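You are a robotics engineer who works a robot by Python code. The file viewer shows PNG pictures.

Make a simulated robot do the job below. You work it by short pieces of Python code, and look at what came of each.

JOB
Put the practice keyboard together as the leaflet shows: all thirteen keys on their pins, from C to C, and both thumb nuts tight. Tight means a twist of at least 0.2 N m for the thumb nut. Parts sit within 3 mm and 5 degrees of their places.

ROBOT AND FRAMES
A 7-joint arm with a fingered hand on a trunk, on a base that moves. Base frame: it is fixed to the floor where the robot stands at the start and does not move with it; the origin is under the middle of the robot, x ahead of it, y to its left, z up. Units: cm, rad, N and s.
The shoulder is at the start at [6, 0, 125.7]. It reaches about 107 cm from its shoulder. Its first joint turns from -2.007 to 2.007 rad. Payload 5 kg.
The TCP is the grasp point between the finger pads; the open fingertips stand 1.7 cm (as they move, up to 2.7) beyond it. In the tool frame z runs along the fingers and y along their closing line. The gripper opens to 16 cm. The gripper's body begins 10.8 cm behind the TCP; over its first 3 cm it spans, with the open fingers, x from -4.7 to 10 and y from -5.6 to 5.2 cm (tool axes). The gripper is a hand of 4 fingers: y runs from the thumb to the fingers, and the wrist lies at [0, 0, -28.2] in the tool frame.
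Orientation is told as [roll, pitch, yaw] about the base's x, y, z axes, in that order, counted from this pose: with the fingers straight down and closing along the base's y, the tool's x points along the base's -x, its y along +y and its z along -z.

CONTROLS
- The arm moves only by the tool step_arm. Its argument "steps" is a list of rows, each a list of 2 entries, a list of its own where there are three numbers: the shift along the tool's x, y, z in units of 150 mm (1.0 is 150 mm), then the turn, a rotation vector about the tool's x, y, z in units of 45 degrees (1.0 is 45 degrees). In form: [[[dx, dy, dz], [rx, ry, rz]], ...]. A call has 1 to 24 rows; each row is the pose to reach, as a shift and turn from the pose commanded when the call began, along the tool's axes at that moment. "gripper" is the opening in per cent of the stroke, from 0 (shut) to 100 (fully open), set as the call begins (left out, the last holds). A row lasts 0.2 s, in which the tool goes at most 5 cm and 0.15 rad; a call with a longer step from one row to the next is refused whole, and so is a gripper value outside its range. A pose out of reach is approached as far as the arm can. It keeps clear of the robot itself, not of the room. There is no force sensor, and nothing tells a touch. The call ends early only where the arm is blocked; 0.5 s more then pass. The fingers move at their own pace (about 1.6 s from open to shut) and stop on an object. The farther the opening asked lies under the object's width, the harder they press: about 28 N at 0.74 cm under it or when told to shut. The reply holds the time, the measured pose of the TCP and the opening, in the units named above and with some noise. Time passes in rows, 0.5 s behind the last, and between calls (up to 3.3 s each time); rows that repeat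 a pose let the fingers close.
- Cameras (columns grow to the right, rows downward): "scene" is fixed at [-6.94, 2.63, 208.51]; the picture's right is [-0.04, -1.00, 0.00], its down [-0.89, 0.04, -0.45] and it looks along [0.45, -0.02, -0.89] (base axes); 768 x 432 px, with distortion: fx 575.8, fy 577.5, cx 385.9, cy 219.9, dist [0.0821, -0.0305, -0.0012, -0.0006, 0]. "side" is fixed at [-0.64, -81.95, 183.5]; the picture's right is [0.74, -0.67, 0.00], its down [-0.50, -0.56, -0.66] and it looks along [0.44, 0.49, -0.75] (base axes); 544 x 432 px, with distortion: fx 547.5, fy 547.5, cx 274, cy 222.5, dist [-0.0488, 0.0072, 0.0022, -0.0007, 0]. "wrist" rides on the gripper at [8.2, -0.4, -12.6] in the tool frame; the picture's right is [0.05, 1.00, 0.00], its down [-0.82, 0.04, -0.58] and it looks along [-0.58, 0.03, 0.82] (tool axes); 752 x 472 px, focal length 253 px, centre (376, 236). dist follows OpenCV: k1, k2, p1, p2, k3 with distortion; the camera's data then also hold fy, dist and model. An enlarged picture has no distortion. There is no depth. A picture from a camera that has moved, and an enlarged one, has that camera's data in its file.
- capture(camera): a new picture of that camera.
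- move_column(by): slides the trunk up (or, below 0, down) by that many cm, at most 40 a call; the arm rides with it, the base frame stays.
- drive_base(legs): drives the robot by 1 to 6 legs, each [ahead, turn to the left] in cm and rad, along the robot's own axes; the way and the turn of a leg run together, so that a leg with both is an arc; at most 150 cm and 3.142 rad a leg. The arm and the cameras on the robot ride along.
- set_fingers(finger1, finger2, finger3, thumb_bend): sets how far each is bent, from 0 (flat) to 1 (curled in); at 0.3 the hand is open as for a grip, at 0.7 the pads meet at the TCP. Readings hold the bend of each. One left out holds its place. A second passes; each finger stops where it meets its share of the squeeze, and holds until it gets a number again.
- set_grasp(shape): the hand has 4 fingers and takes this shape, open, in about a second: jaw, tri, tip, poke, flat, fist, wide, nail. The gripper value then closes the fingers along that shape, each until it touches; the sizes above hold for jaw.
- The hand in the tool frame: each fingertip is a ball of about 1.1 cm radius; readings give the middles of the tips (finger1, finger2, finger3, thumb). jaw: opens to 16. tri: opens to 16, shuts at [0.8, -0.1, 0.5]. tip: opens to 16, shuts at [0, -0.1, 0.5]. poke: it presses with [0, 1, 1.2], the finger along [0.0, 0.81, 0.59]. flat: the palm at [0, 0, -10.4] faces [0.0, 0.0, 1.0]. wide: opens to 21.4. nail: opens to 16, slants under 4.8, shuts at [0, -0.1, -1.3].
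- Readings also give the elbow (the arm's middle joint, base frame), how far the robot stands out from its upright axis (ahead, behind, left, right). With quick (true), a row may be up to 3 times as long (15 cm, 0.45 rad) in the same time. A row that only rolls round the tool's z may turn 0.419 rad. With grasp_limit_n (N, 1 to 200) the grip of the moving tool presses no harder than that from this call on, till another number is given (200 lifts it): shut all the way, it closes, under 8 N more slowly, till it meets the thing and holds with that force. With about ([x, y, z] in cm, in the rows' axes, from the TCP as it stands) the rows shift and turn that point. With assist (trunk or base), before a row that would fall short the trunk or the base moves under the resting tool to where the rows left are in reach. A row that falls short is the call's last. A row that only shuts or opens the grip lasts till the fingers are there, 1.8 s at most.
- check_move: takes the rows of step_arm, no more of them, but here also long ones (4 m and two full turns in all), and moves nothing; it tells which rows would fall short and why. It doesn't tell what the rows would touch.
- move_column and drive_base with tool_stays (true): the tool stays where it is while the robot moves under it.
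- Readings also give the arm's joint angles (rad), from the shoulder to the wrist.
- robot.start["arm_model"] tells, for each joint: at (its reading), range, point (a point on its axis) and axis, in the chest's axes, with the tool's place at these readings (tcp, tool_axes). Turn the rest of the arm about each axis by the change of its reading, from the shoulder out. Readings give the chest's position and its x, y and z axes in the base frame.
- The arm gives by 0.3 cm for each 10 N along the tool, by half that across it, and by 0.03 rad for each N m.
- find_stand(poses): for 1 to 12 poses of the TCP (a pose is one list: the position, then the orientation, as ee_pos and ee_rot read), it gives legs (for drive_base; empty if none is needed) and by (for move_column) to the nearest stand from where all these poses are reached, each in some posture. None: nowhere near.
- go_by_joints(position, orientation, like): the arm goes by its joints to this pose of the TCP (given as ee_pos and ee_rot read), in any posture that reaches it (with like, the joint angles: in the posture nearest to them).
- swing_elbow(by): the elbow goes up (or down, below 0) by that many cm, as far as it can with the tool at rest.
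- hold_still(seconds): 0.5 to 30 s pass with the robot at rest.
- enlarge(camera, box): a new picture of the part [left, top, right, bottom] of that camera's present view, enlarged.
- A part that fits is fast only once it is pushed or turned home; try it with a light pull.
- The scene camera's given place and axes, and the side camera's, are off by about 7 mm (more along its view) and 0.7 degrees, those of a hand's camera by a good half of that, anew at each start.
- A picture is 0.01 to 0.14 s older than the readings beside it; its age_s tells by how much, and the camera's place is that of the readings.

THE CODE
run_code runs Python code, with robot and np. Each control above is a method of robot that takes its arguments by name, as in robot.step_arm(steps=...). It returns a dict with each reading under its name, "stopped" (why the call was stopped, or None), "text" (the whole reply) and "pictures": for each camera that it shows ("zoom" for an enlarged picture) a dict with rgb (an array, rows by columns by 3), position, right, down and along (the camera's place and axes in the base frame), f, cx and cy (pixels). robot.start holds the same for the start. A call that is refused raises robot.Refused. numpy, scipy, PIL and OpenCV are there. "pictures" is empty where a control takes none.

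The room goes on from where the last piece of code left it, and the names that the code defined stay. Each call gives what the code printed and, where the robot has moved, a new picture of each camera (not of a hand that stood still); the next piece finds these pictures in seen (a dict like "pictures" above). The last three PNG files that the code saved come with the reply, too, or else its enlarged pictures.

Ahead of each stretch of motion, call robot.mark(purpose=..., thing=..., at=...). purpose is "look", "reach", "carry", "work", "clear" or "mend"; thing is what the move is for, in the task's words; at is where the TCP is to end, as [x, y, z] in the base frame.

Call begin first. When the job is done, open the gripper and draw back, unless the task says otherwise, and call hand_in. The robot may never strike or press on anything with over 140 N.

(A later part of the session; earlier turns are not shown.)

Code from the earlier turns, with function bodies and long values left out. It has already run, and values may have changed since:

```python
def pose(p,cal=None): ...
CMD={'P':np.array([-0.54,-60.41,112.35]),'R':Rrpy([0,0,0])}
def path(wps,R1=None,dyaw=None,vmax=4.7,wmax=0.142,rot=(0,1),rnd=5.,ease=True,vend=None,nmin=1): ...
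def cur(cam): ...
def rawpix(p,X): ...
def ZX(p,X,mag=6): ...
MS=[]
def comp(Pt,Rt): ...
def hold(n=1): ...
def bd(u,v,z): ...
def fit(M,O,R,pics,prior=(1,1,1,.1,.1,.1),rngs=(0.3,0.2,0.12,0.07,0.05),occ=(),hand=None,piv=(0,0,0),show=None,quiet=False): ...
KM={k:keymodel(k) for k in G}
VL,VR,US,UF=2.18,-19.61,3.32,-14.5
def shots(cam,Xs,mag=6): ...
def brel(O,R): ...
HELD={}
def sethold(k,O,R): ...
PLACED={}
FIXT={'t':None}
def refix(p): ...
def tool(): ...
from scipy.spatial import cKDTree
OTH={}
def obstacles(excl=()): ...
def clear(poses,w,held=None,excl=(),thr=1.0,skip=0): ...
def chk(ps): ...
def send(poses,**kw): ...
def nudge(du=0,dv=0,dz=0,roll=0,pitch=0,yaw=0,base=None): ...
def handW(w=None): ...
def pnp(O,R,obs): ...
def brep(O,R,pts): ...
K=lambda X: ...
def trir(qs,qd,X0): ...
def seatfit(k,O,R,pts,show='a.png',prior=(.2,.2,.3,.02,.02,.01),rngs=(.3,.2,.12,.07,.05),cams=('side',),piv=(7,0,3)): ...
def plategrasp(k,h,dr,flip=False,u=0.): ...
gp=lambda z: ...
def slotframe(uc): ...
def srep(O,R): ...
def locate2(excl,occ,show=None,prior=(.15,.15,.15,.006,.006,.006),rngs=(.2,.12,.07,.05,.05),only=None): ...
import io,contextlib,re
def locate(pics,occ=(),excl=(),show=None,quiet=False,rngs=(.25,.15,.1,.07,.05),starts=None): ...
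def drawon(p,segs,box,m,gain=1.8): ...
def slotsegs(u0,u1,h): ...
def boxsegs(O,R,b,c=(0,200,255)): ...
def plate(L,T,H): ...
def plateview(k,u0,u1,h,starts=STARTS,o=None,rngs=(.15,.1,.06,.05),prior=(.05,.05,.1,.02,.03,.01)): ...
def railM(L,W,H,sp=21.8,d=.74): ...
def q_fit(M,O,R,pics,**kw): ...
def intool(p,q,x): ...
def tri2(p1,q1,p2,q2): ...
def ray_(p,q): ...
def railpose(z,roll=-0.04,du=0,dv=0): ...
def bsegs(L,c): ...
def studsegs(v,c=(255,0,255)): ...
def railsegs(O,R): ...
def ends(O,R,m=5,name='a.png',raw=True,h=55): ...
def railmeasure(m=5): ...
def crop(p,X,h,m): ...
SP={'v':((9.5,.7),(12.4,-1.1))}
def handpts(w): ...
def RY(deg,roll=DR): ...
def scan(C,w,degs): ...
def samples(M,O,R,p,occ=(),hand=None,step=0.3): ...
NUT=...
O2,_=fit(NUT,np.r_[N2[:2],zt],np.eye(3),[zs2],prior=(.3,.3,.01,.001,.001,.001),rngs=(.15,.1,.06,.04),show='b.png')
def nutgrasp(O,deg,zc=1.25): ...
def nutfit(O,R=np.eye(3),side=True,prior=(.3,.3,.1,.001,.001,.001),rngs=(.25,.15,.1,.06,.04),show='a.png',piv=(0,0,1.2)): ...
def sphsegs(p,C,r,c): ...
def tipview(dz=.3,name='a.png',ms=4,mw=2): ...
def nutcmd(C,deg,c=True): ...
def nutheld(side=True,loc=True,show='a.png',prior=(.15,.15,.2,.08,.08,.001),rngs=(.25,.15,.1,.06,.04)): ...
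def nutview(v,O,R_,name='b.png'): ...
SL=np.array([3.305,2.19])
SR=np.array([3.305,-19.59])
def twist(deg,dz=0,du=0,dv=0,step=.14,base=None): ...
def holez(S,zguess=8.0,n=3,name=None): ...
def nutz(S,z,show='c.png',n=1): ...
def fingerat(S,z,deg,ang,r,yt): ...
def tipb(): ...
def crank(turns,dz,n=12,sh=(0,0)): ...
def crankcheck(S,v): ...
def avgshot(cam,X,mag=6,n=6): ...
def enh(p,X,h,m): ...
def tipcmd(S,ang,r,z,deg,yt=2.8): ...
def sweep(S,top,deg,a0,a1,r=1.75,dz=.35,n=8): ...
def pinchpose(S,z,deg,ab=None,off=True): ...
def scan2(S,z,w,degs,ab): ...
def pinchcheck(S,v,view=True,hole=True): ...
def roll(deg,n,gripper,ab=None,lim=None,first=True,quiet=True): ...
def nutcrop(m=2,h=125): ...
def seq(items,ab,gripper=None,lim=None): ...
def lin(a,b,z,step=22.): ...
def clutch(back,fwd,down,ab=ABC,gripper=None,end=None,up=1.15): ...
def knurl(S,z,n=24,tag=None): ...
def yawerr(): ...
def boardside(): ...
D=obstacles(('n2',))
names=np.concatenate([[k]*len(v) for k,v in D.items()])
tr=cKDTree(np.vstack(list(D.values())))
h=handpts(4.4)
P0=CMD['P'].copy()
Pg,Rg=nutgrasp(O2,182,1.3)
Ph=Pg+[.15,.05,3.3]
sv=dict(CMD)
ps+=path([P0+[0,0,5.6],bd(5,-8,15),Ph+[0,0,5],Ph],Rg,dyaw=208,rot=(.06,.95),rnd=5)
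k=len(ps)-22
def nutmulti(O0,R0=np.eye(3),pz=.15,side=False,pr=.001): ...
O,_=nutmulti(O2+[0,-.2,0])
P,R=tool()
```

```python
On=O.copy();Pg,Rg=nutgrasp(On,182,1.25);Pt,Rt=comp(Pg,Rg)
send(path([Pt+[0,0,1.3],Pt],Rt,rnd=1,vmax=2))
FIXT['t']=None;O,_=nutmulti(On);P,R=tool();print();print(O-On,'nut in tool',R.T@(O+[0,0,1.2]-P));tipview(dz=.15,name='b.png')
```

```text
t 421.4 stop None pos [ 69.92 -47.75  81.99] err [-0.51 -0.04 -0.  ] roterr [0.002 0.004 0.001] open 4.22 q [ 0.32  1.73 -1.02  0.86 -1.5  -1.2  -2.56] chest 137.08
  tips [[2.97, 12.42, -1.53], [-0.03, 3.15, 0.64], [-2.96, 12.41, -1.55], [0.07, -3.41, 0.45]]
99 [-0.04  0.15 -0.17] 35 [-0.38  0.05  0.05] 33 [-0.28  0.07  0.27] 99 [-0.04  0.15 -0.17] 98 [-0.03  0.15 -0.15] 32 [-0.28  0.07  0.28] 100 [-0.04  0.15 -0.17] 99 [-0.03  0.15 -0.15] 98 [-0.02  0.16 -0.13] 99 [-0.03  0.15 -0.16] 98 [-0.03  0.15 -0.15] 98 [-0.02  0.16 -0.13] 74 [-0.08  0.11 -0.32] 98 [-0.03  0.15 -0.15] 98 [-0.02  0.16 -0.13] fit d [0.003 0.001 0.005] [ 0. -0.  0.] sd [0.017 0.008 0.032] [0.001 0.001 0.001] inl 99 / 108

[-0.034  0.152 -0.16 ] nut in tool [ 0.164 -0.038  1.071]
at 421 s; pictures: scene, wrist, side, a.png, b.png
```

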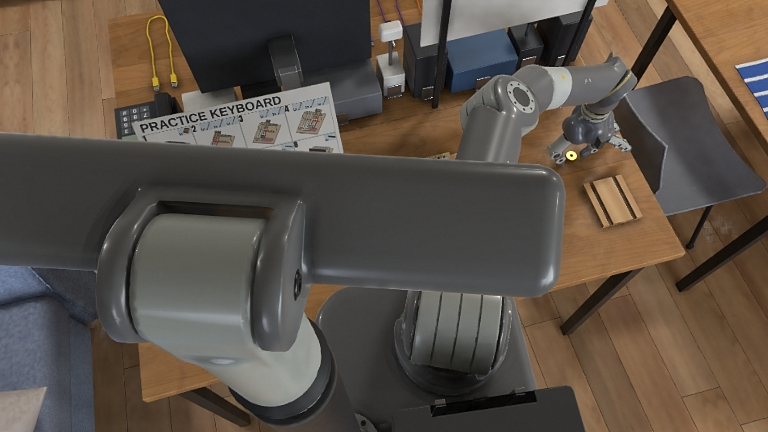

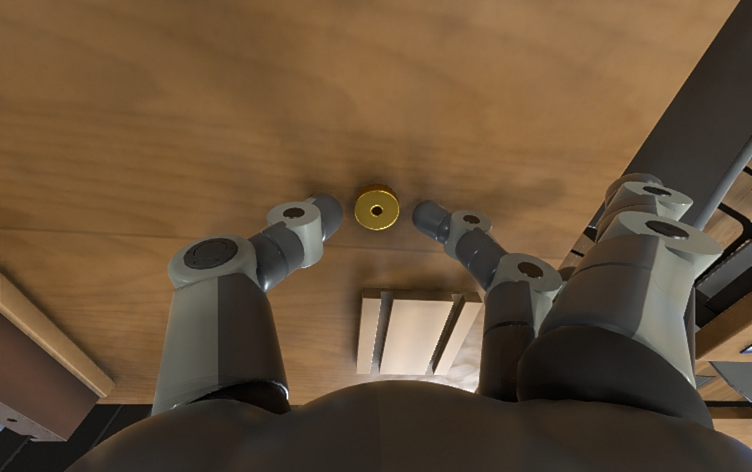

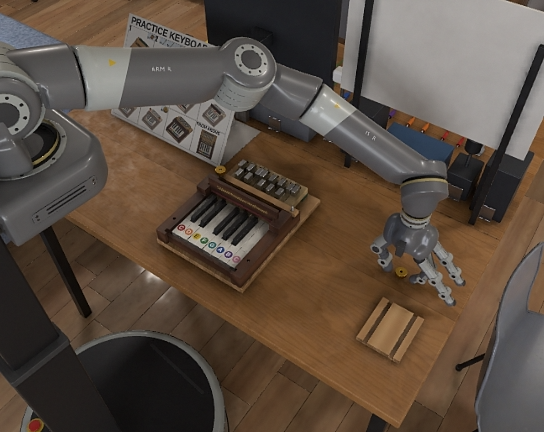

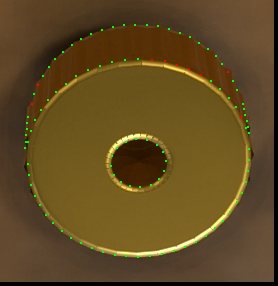

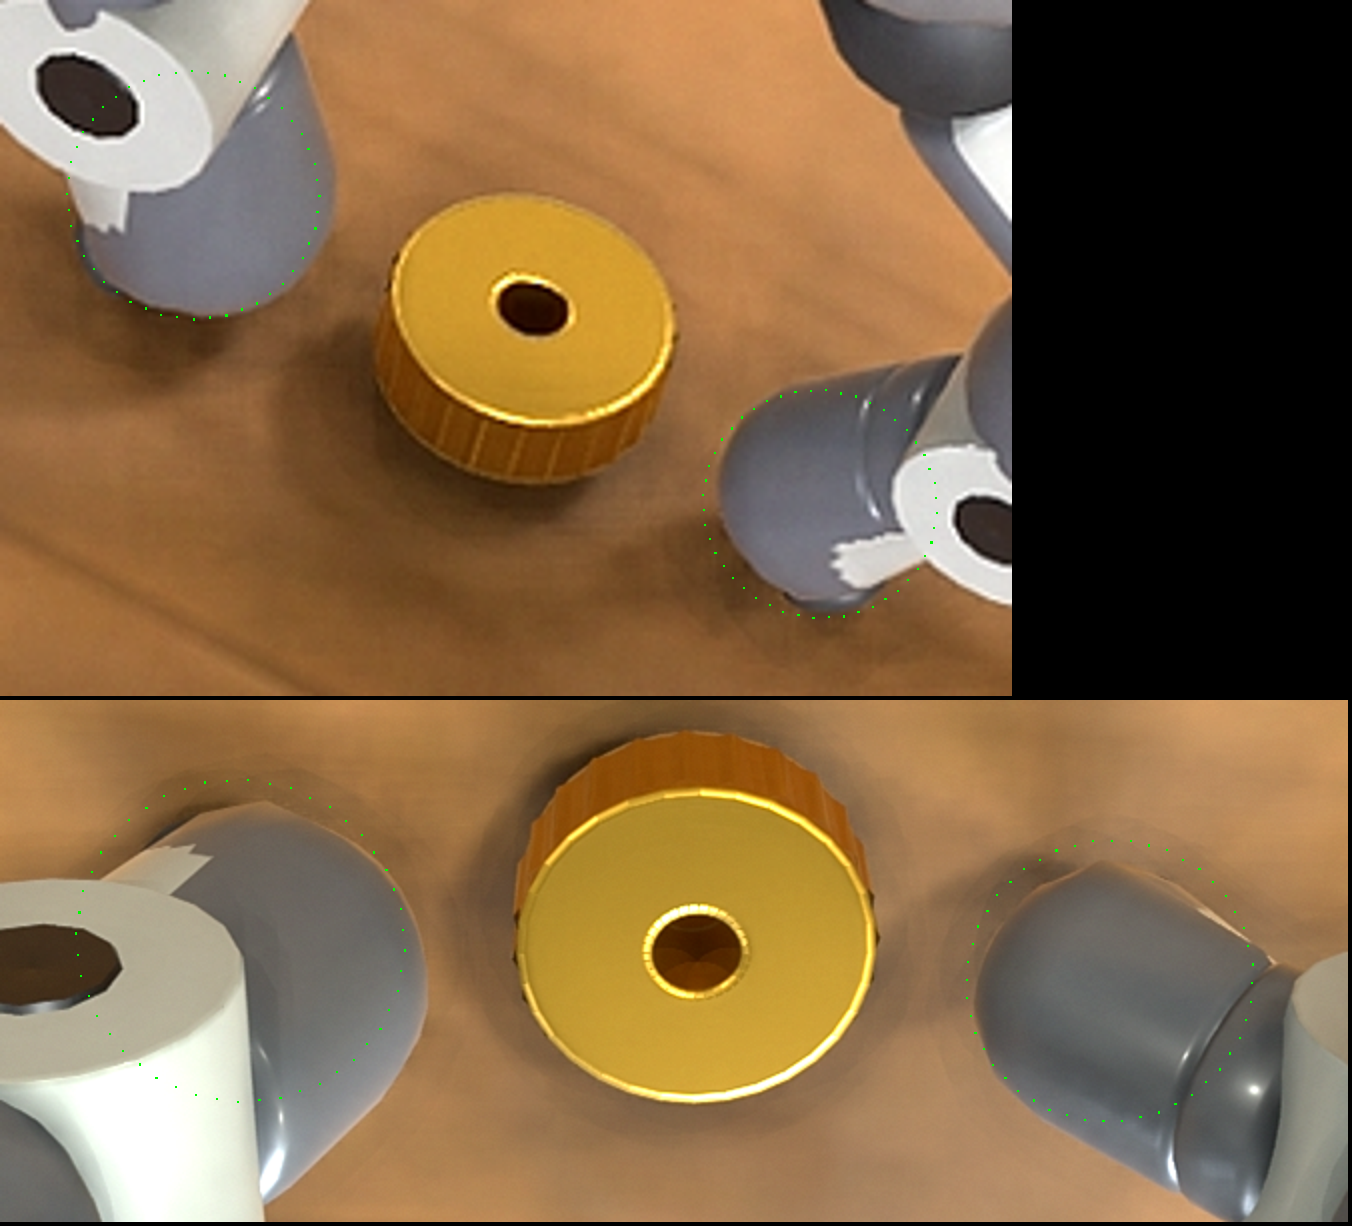

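```python
P,R=tool();p=cur('wrist');z=ZX(p,On,4);print(R.T@(pose(p)[0]-P),R.T@(pose(z)[0]-P),np.mean(MS,0),len(MS))
z=refix(z);print(R.T@(pose(z)[0]-P),FIXT['t'])
print(rawpix(p,O+[0,0,1.72]),rawpix(p,P+R@np.array([-.05,-.1,.4])))
```

```text
[  7.768  -0.552 -12.673] [  7.768  -0.552 -12.673] [  8.151  -0.437 -12.428  -0.491  -0.466   1.467] 218
[  7.601  -0.486 -12.718] None
[377.451 213.839] [375.986 218.107]
at 421 s; pictures: 5410_zoom.png
```

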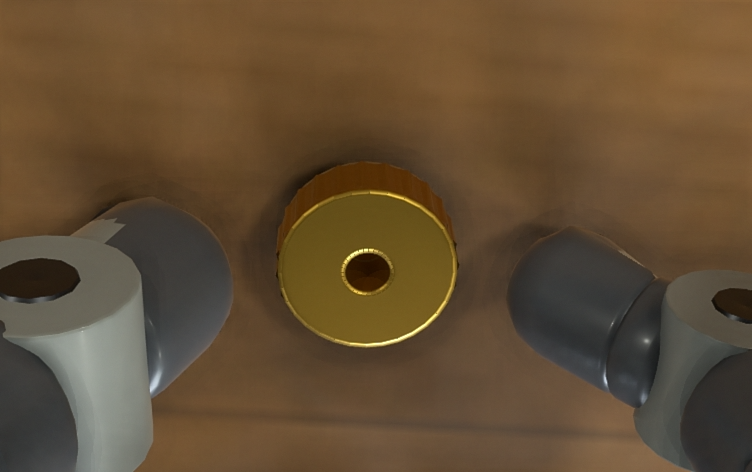

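```python
def nofix(): FIXT.update(t=None,D=np.eye(3),mv=lambda x:x)
nofix();P,R=tool();O,_=nutfit(P+R@np.array([.33,-.1,1.12])-[0,0,1.2],side=False,prior=(.2,.2,.2,.001,.001,.001),rngs=(.12,.06,.04));c=R.T@(O+[0,0,1.2]-P);print(c)
d=R@(c-[-.03,-.13,.9]);print(d)
send([(CMD['P']+d,CMD['R'])]);nofix();P,R=tool()
O,_=nutfit(P+R@np.array([-.03,-.13,.9])-[0,0,1.2],side=False,prior=(.2,.2,.2,.001,.001,.001));c=R.T@(O+[0,0,1.2]-P);print(c)
if abs(c[0])<.2 and c[2]<1.03:
    send(hold(1),gripper=0,grasp_limit_n=10);nofix();P,R=tool()
    O,R_=nutfit(P+R@c-[0,0,1.2],side=False,prior=(.2,.2,.1,.01,.01,.001));print('nut in tool',R.T@(O+R_@[0,0,1.2]-P),R.T@R_[:,2]);sethold('nutm',O,R_);OTH.pop('n2')
tipview(dz=.15,name='b.png')
```

```text
fit d [-0.016 -0.025  0.008] [ 0. -0.  0.] sd [0.018 0.008 0.033] [0.001 0.001 0.001] inl 104 / 108
[ 0.308 -0.08   1.113]
[ 0.341  0.034 -0.212]
t 422.0 stop None pos [ 70.39 -47.87  81.93] err [-0.38 -0.19  0.14] roterr [0.002 0.002 0.003] open 4.12 q [ 0.33  1.74 -1.02  0.84 -1.51 -1.21 -2.54] chest 137.08
  tips [[2.97, 12.42, -1.53], [-0.03, 3.15, 0.64], [-2.96, 12.41, -1.55], [0.07, -3.41, 0.45]]
fit d [ 0.066  0.067 -0.094] [ 0. -0.  0.] sd [0.018 0.008 0.032] [0.001 0.001 0.001] inl 103 / 108
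[ 0.051 -0.18   0.992]
t 423.7 stop None pos [ 70.53 -47.72  82.03] err [-0.24 -0.04  0.25] roterr [0.004 0.001 0.   ] open 2.15 q [ 0.33  1.74 -1.02  0.84 -1.5  -1.21 -2.54] chest 136.91
  tips [[2.95, 11.41, -0.72], [0.06, 1.98, 0.6], [-2.95, 11.39, -0.61], [0.13, -2.47, 0.35]]
fit d [-0.205 -0.068  0.002] [ 0.004 -0.005 -0.   ] sd [0.023 0.011 0.04 ] [0.009 0.008 0.001] inl 74 / 80
nut in tool [-0.165 -0.168  0.991] [-0.005  0.029 -1.   ]
at 424 s; pictures: scene, wrist, side, a.png, b.png
```

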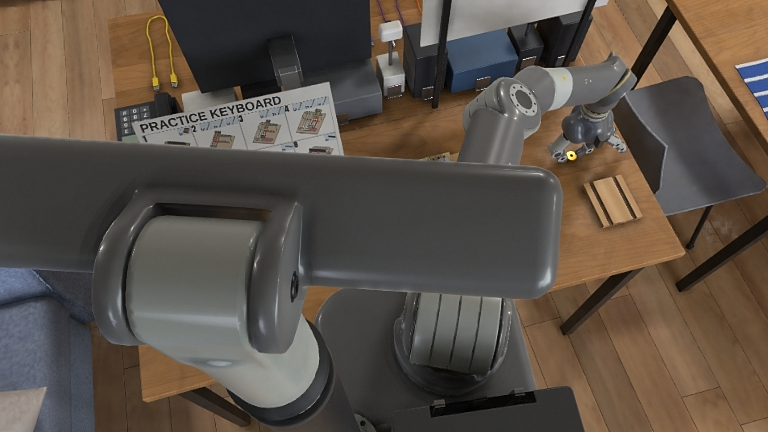

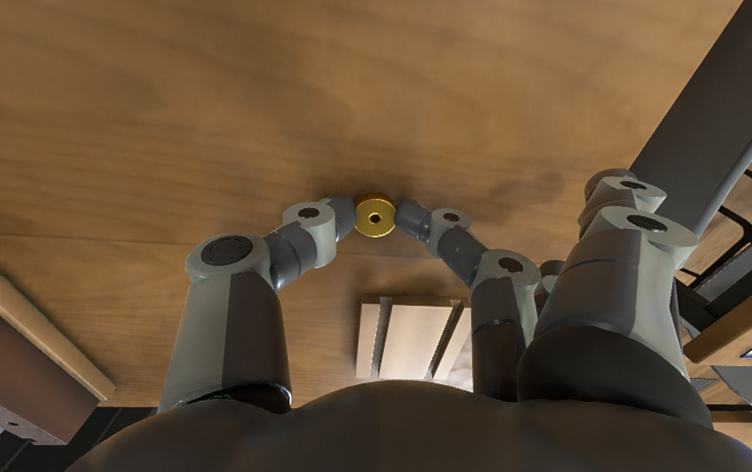

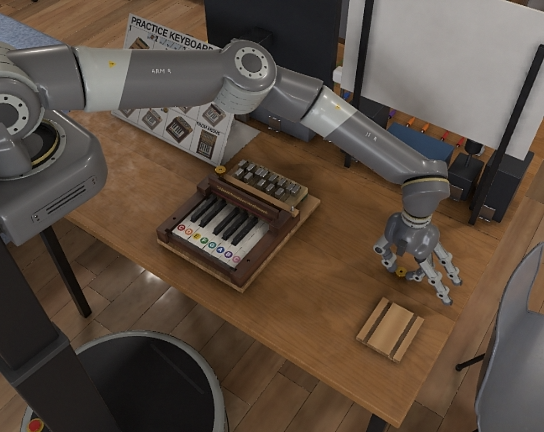

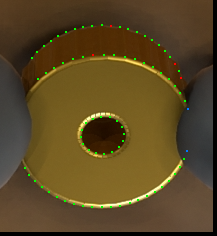

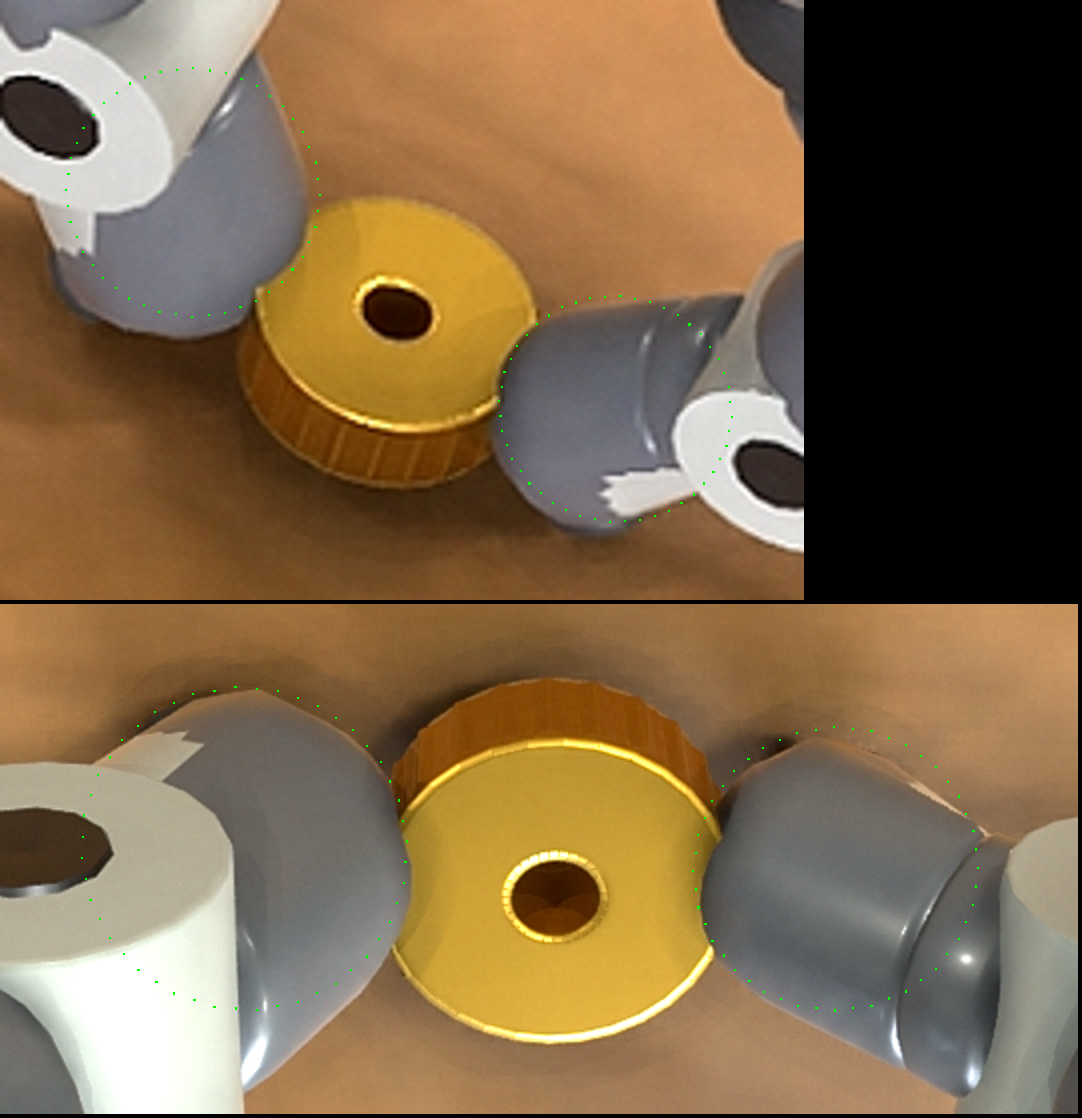

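```python
Pt,Rt=nutcmd(bd(*SR,8.1),200,c=False)
robot.mark(purpose='carry',thing='thumb nut',at=list(map(float,Pt)))
P0=CMD['P'].copy();send([(P0+[0,0,.8],CMD['R']),(P0+[0,0,1.9],CMD['R'])]);nofix()
O,R_=nutheld(side=False,loc=False);tipview(dz=.15,name='b.png')
```

```text
t 424.6 stop None pos [ 70.55 -47.63  83.61] err [-0.21  0.04 -0.07] roterr [-0.001 -0.002 -0.001] open 2.11 q [ 0.31  1.7  -1.02  0.89 -1.5  -1.22 -2.56] chest 136.91
  tips [[3.0, 9.96, 0.34], [0.06, 1.98, 0.6], [-2.96, 9.89, 0.26], [0.13, -2.47, 0.35]]
fit d [-0.085 -0.074 -0.237] [ 0.012 -0.028  0.   ] sd [0.031 0.014 0.053] [0.017 0.012 0.001] inl 66 / 77
 in tool [-0.265 -0.125  1.229] [-0.035  0.034 -0.999]  foot [  5.09  -48.396   1.264] axis [-0.037 -0.003  0.999]
at 425 s; pictures: scene, wrist, side, a.png, b.png
```

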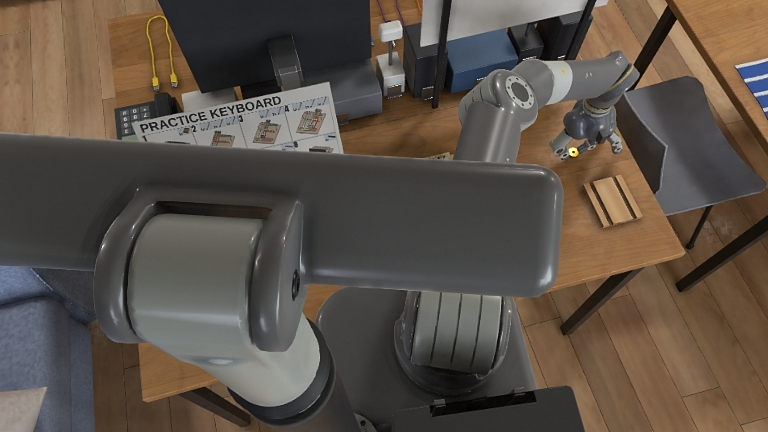

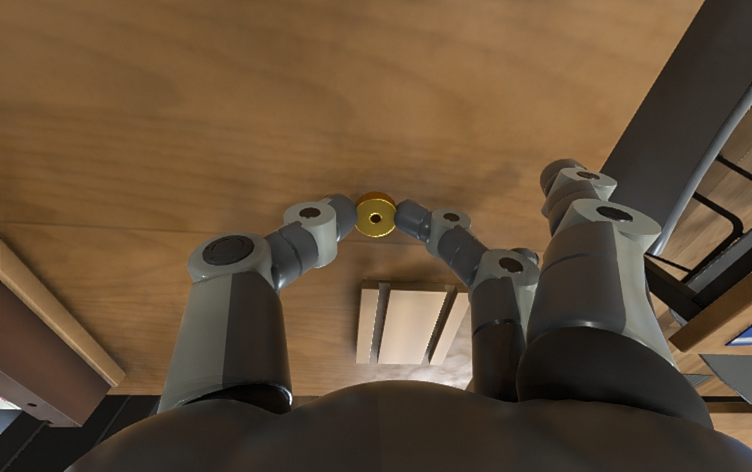

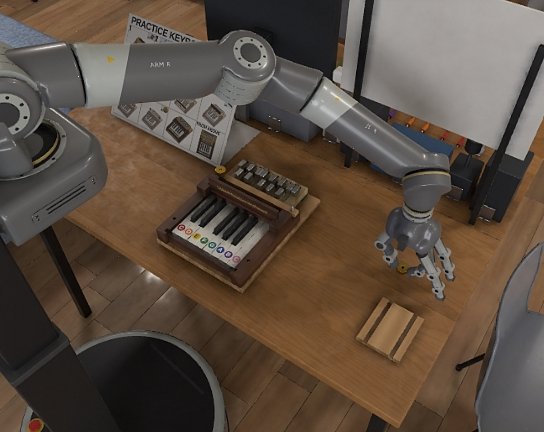

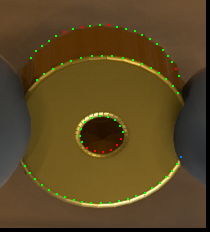

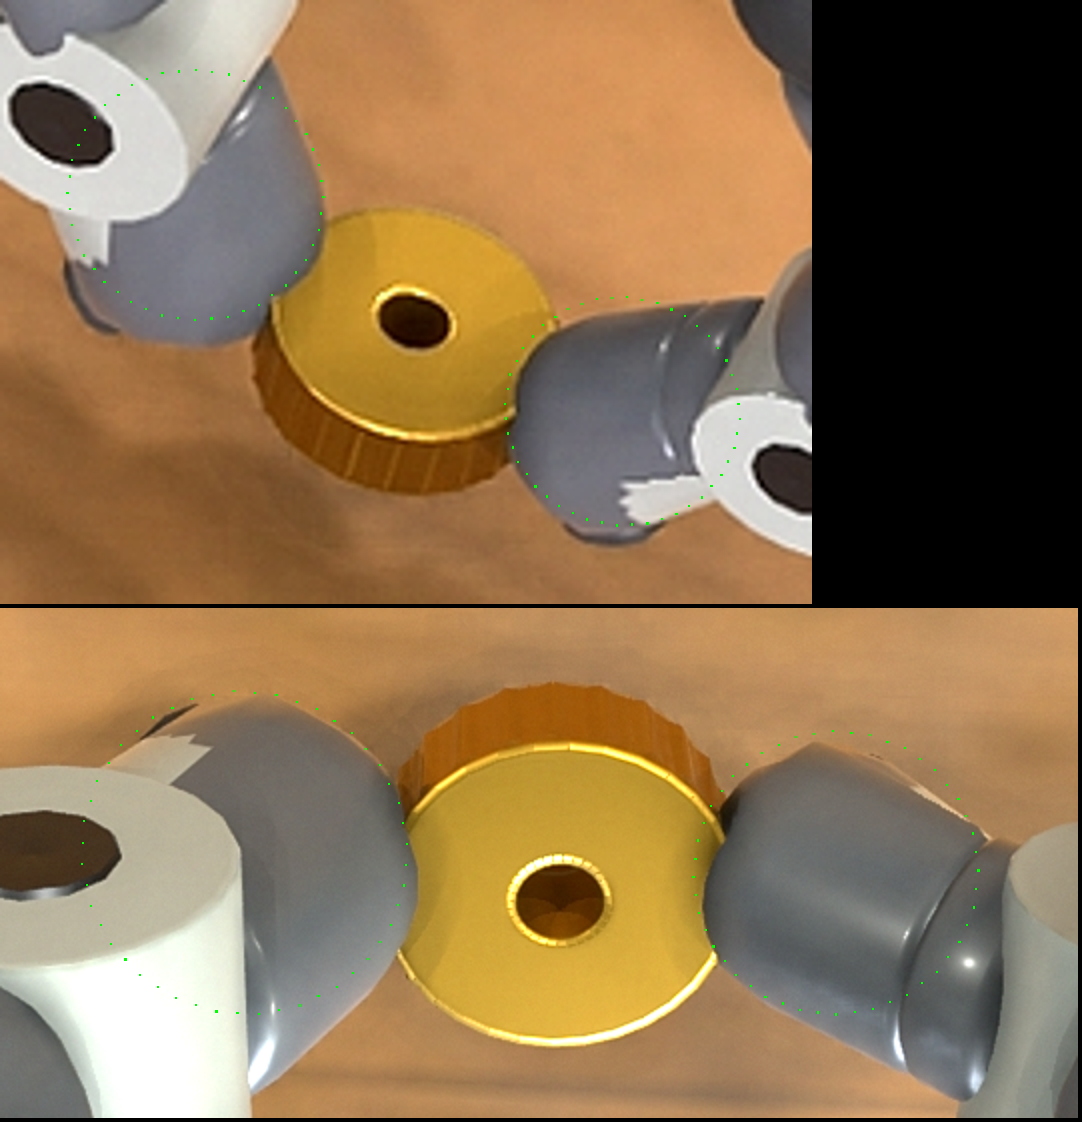

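```python
ax=np.array([-.005,.035,-1.]);ax/=np.linalg.norm(ax);x_=np.cross([0,1,0],ax);x_/=np.linalg.norm(x_);HELD['R']=np.c_[x_,np.cross(ax,x_),ax];HELD['o']=np.array([-.13,-.13,.97])-ax*1.2
Pt,Rt=nutcmd(bd(*SR,8.15),200,c=False);Pt=Pt+[.2,.12,.15];P0=CMD['P'].copy()
ps=path([P0+[0,0,5.5],bd(3.6,-22,12.6),Pt],Rt,rot=(.1,.85),rnd=5,vmax=3.8)
clear(ps,2.6,held='nutm',thr=2.,skip=1);print(chk(ps));send(ps)
O,R_=nutheld(prior=(.15,.15,.15,.03,.03,.001));nutview(VR,O,R_)
```

```text
clearance {('studs', 'hand'): (1.74, 11), ('studs', 'held'): (0.71, 11), ('cR', 'hand'): (1.71, 11)}
every row is in reach
t 427.2 stop None pos [ 62.36 -19.94  90.18] err [-0.07 -0.1  -0.2 ] roterr [-0.003  0.    -0.002] open 2.09 q [-0.56  1.61 -1.16  1.86 -1.02 -1.36 -3.  ] chest 136.9
  tips [[2.99, 9.48, 0.37], [0.06, 1.98, 0.6], [-2.96, 9.48, 0.52], [0.13, -2.47, 0.35]]
start [-0.1   0.03 -0.15] total [ 0.083 -0.086 -0.009]  [ 0.    -0.001  0.   ]  inl 744 / 1295
start [ 0.1   0.03 -0.15] total [ 0.085 -0.084 -0.006]  [ 0.    -0.001  0.001]  inl 747 / 1295
start [0.   0.   0.05] total [ 0.086 -0.08   0.004]  [-0.001 -0.001  0.   ]  inl 738 / 1296
fit d [ 0.006 -0.009 -0.012] [-0.003  0.015  0.   ] sd [0.007 0.007 0.01 ] [0.013 0.009 0.001] inl 128 / 155
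 in tool [-0.136 -0.139  0.982] [-0.02   0.038 -0.999]  foot [  3.354 -19.506   8.094] axis [-0.011 -0.005  1.   ]
at 427 s; pictures: scene, wrist, side, a.png, b.png
```

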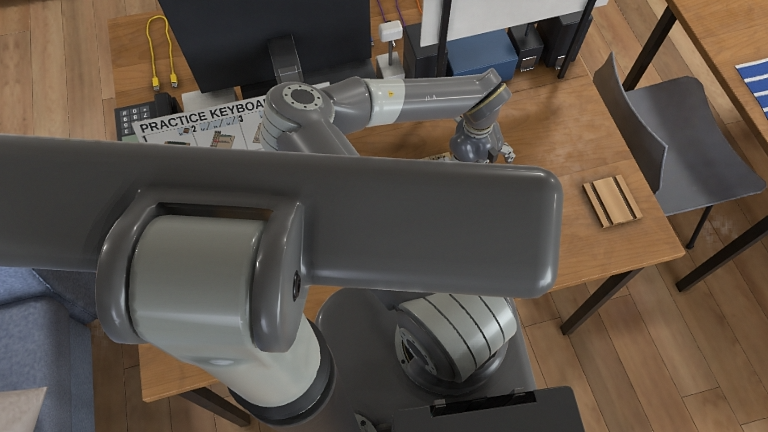

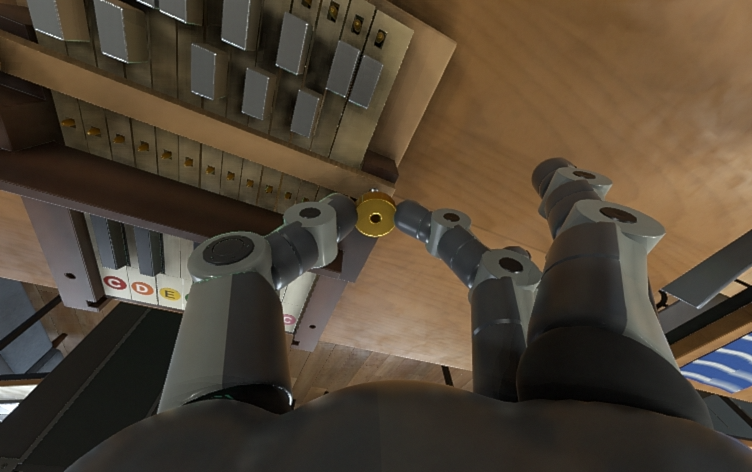

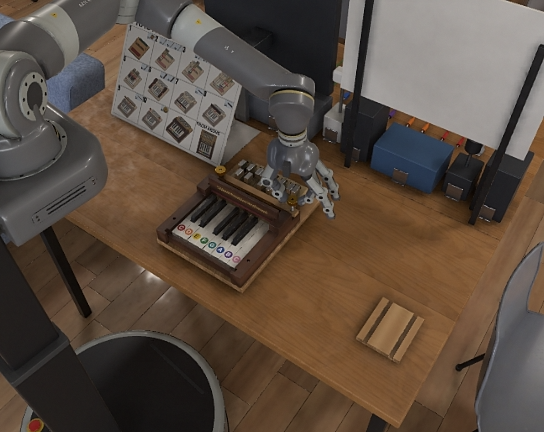

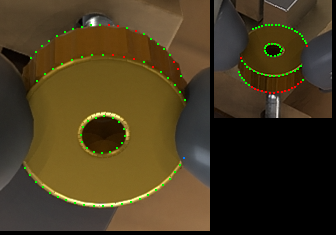

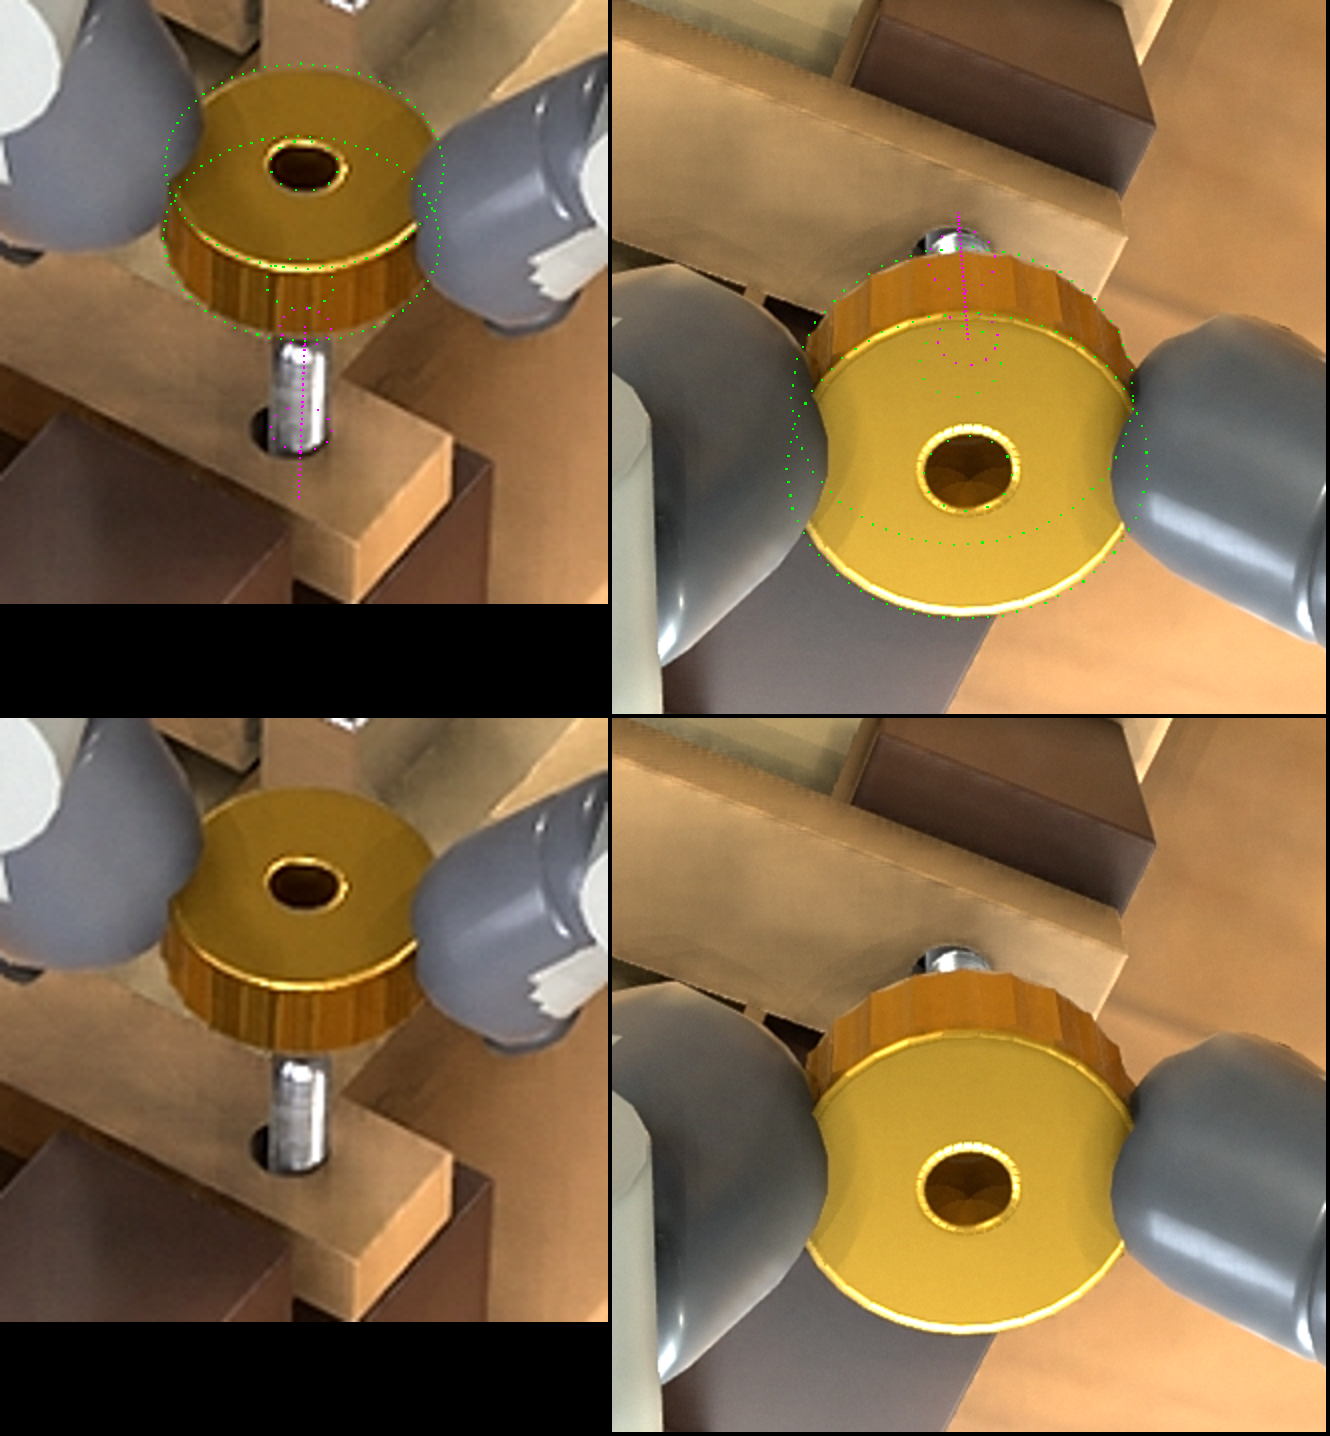

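```python
send([nudge(du=-.045,dv=-.08,dz=-z) for z in(.25,.5,.72,.92)])
O,R_=nutheld(prior=(.1,.1,.1,.05,.05,.001));nutview(VR,O,R_);P,R=tool();print('true-cmd',(P-CMD['P']).round(3))
```

```text
t 428.2 stop None pos [ 62.04 -20.1   89.28] err [-0.36 -0.18 -0.18] roterr [-0.004  0.002 -0.002] open 2.09 q [-0.56  1.62 -1.14  1.84 -1.01 -1.35 -3.  ] chest 136.91
  tips [[2.99, 9.48, 0.37], [0.06, 1.98, 0.6], [-2.96, 9.48, 0.52], [0.13, -2.47, 0.35]]
start [-0.1   0.03 -0.15] total [-0.125 -0.146 -0.109]  [-0.003  0.003  0.001]  inl 689 / 1247
start [ 0.1   0.03 -0.15] total [ 0.15  -0.07  -0.145]  [ 0.    -0.002 -0.001]  inl 276 / 1220
start [0.   0.   0.05] total [-0.087 -0.148  0.055]  [-0.001 -0.004  0.001]  inl 426 / 1237
fit d [-0.001 -0.001  0.003] [-0.003  0.002  0.   ] sd [0.007 0.007 0.011] [0.014 0.009 0.001] inl 124 / 155
 in tool [-0.136 -0.14   0.978] [-0.022  0.041 -0.999]  foot [  3.226 -19.524   7.299] axis [-0.014 -0.01   1.   ]
true-cmd [-0.269 -0.006 -0.072]
at 428 s; pictures: scene, wrist, side, a.png, b.png
```

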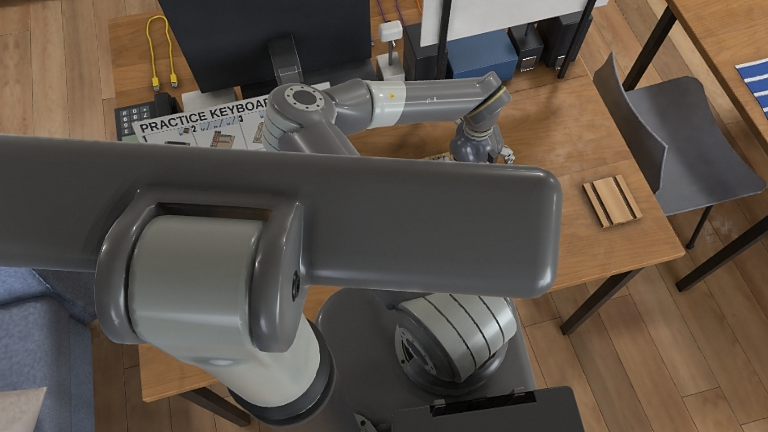

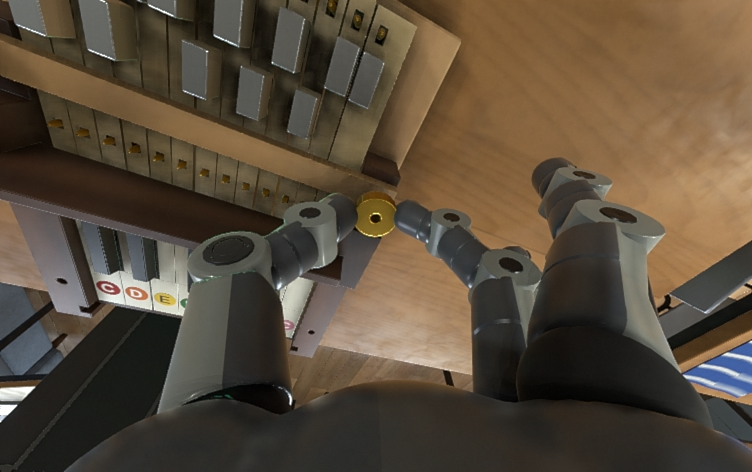

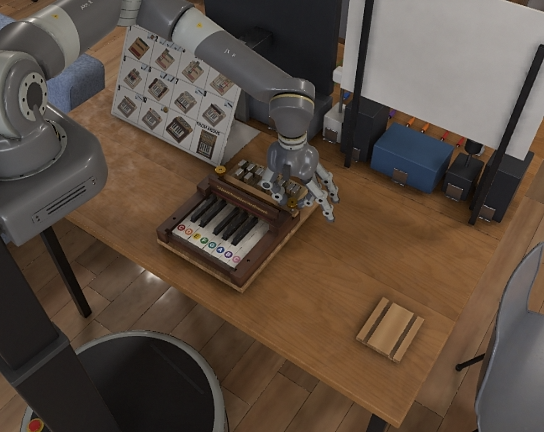

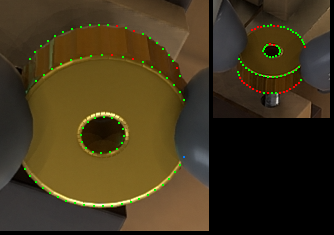

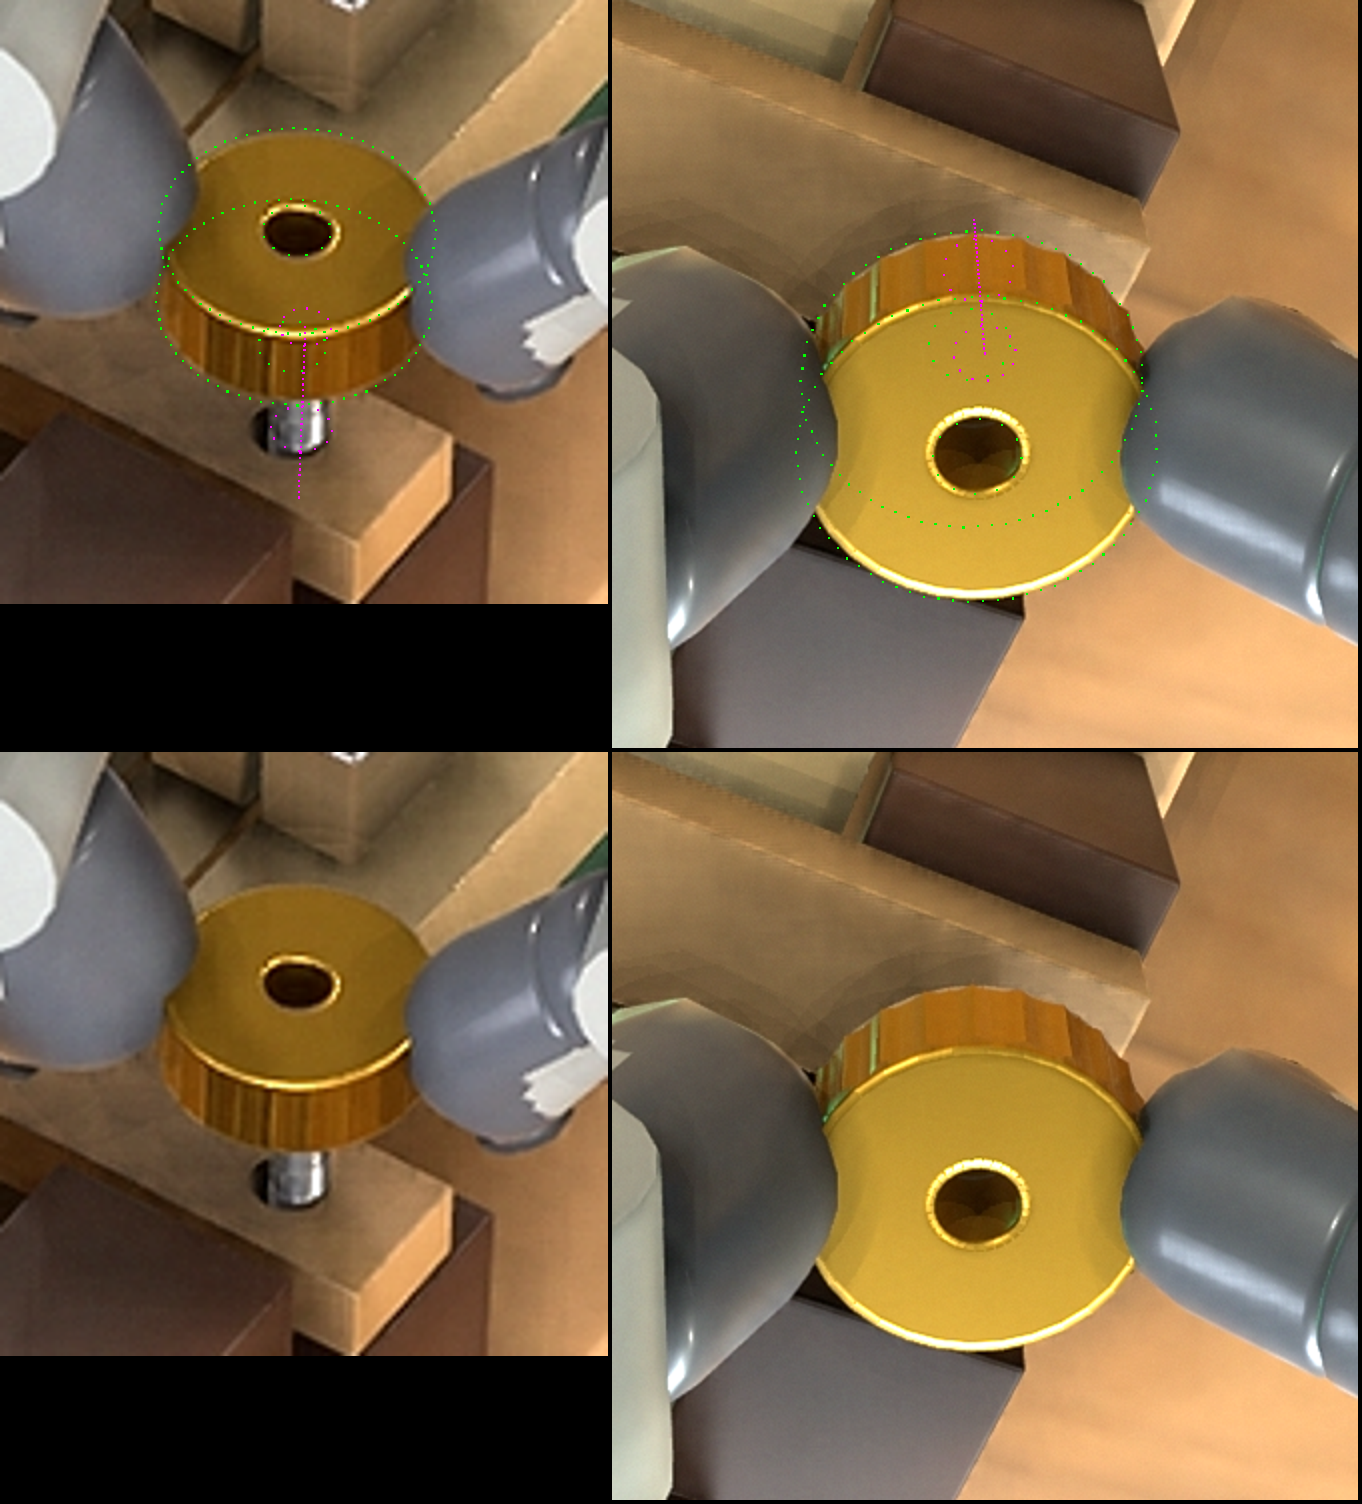

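```python
send([nudge(du=.075,dv=-.06,dz=-z) for z in(.05,.3,.55,.8,1.02)])
O,R_=nutheld(prior=(.1,.1,.2,.05,.05,.001));nutview(VR,O,R_);P,R=tool();print('true-cmd',(P-CMD['P']).round(3))
ZF=[nutz(SR,6.38,n=2)];HZ=[holez(SR,8.02,n=1)]
```

```text
t 429.6 stop None pos [ 62.22 -20.02  88.31] err [-0.27 -0.05 -0.13] roterr [-0.004  0.002 -0.003] open 2.08 q [-0.55  1.64 -1.13  1.83 -1.   -1.34 -3.  ] chest 136.92
  tips [[2.99, 9.48, 0.37], [-0.08, 2.03, 0.64], [-2.96, 9.48, 0.52], [-0.03, -2.44, 0.4]]
start [-0.1   0.03 -0.15] total [ 0.007 -0.086 -0.123]  [-0.003  0.002 -0.   ]  inl 661 / 1190
start [ 0.1   0.03 -0.15] total [-0.001 -0.082 -0.109]  [-0.004  0.001 -0.   ]  inl 665 / 1190
start [0.   0.   0.05] total [-0.008 -0.091 -0.047]  [ 0.    -0.002 -0.   ]  inl 556 / 1185
fit d [-0.012  0.042  0.025] [-0.002 -0.012 -0.   ] sd [0.006 0.007 0.009] [0.014 0.01  0.001] inl 141 / 155
 in tool [-0.124 -0.097  0.955] [-0.011  0.043 -0.999]  foot [  3.301 -19.578   6.354] axis [-0.   -0.01  1.  ]
true-cmd [-0.286  0.033 -0.023]
foot z [6.344 6.344]
hole z [8.015] lat -0.003 area 2339.0
at 430 s; pictures: scene, wrist, side, a.png, b.png, c.png
```

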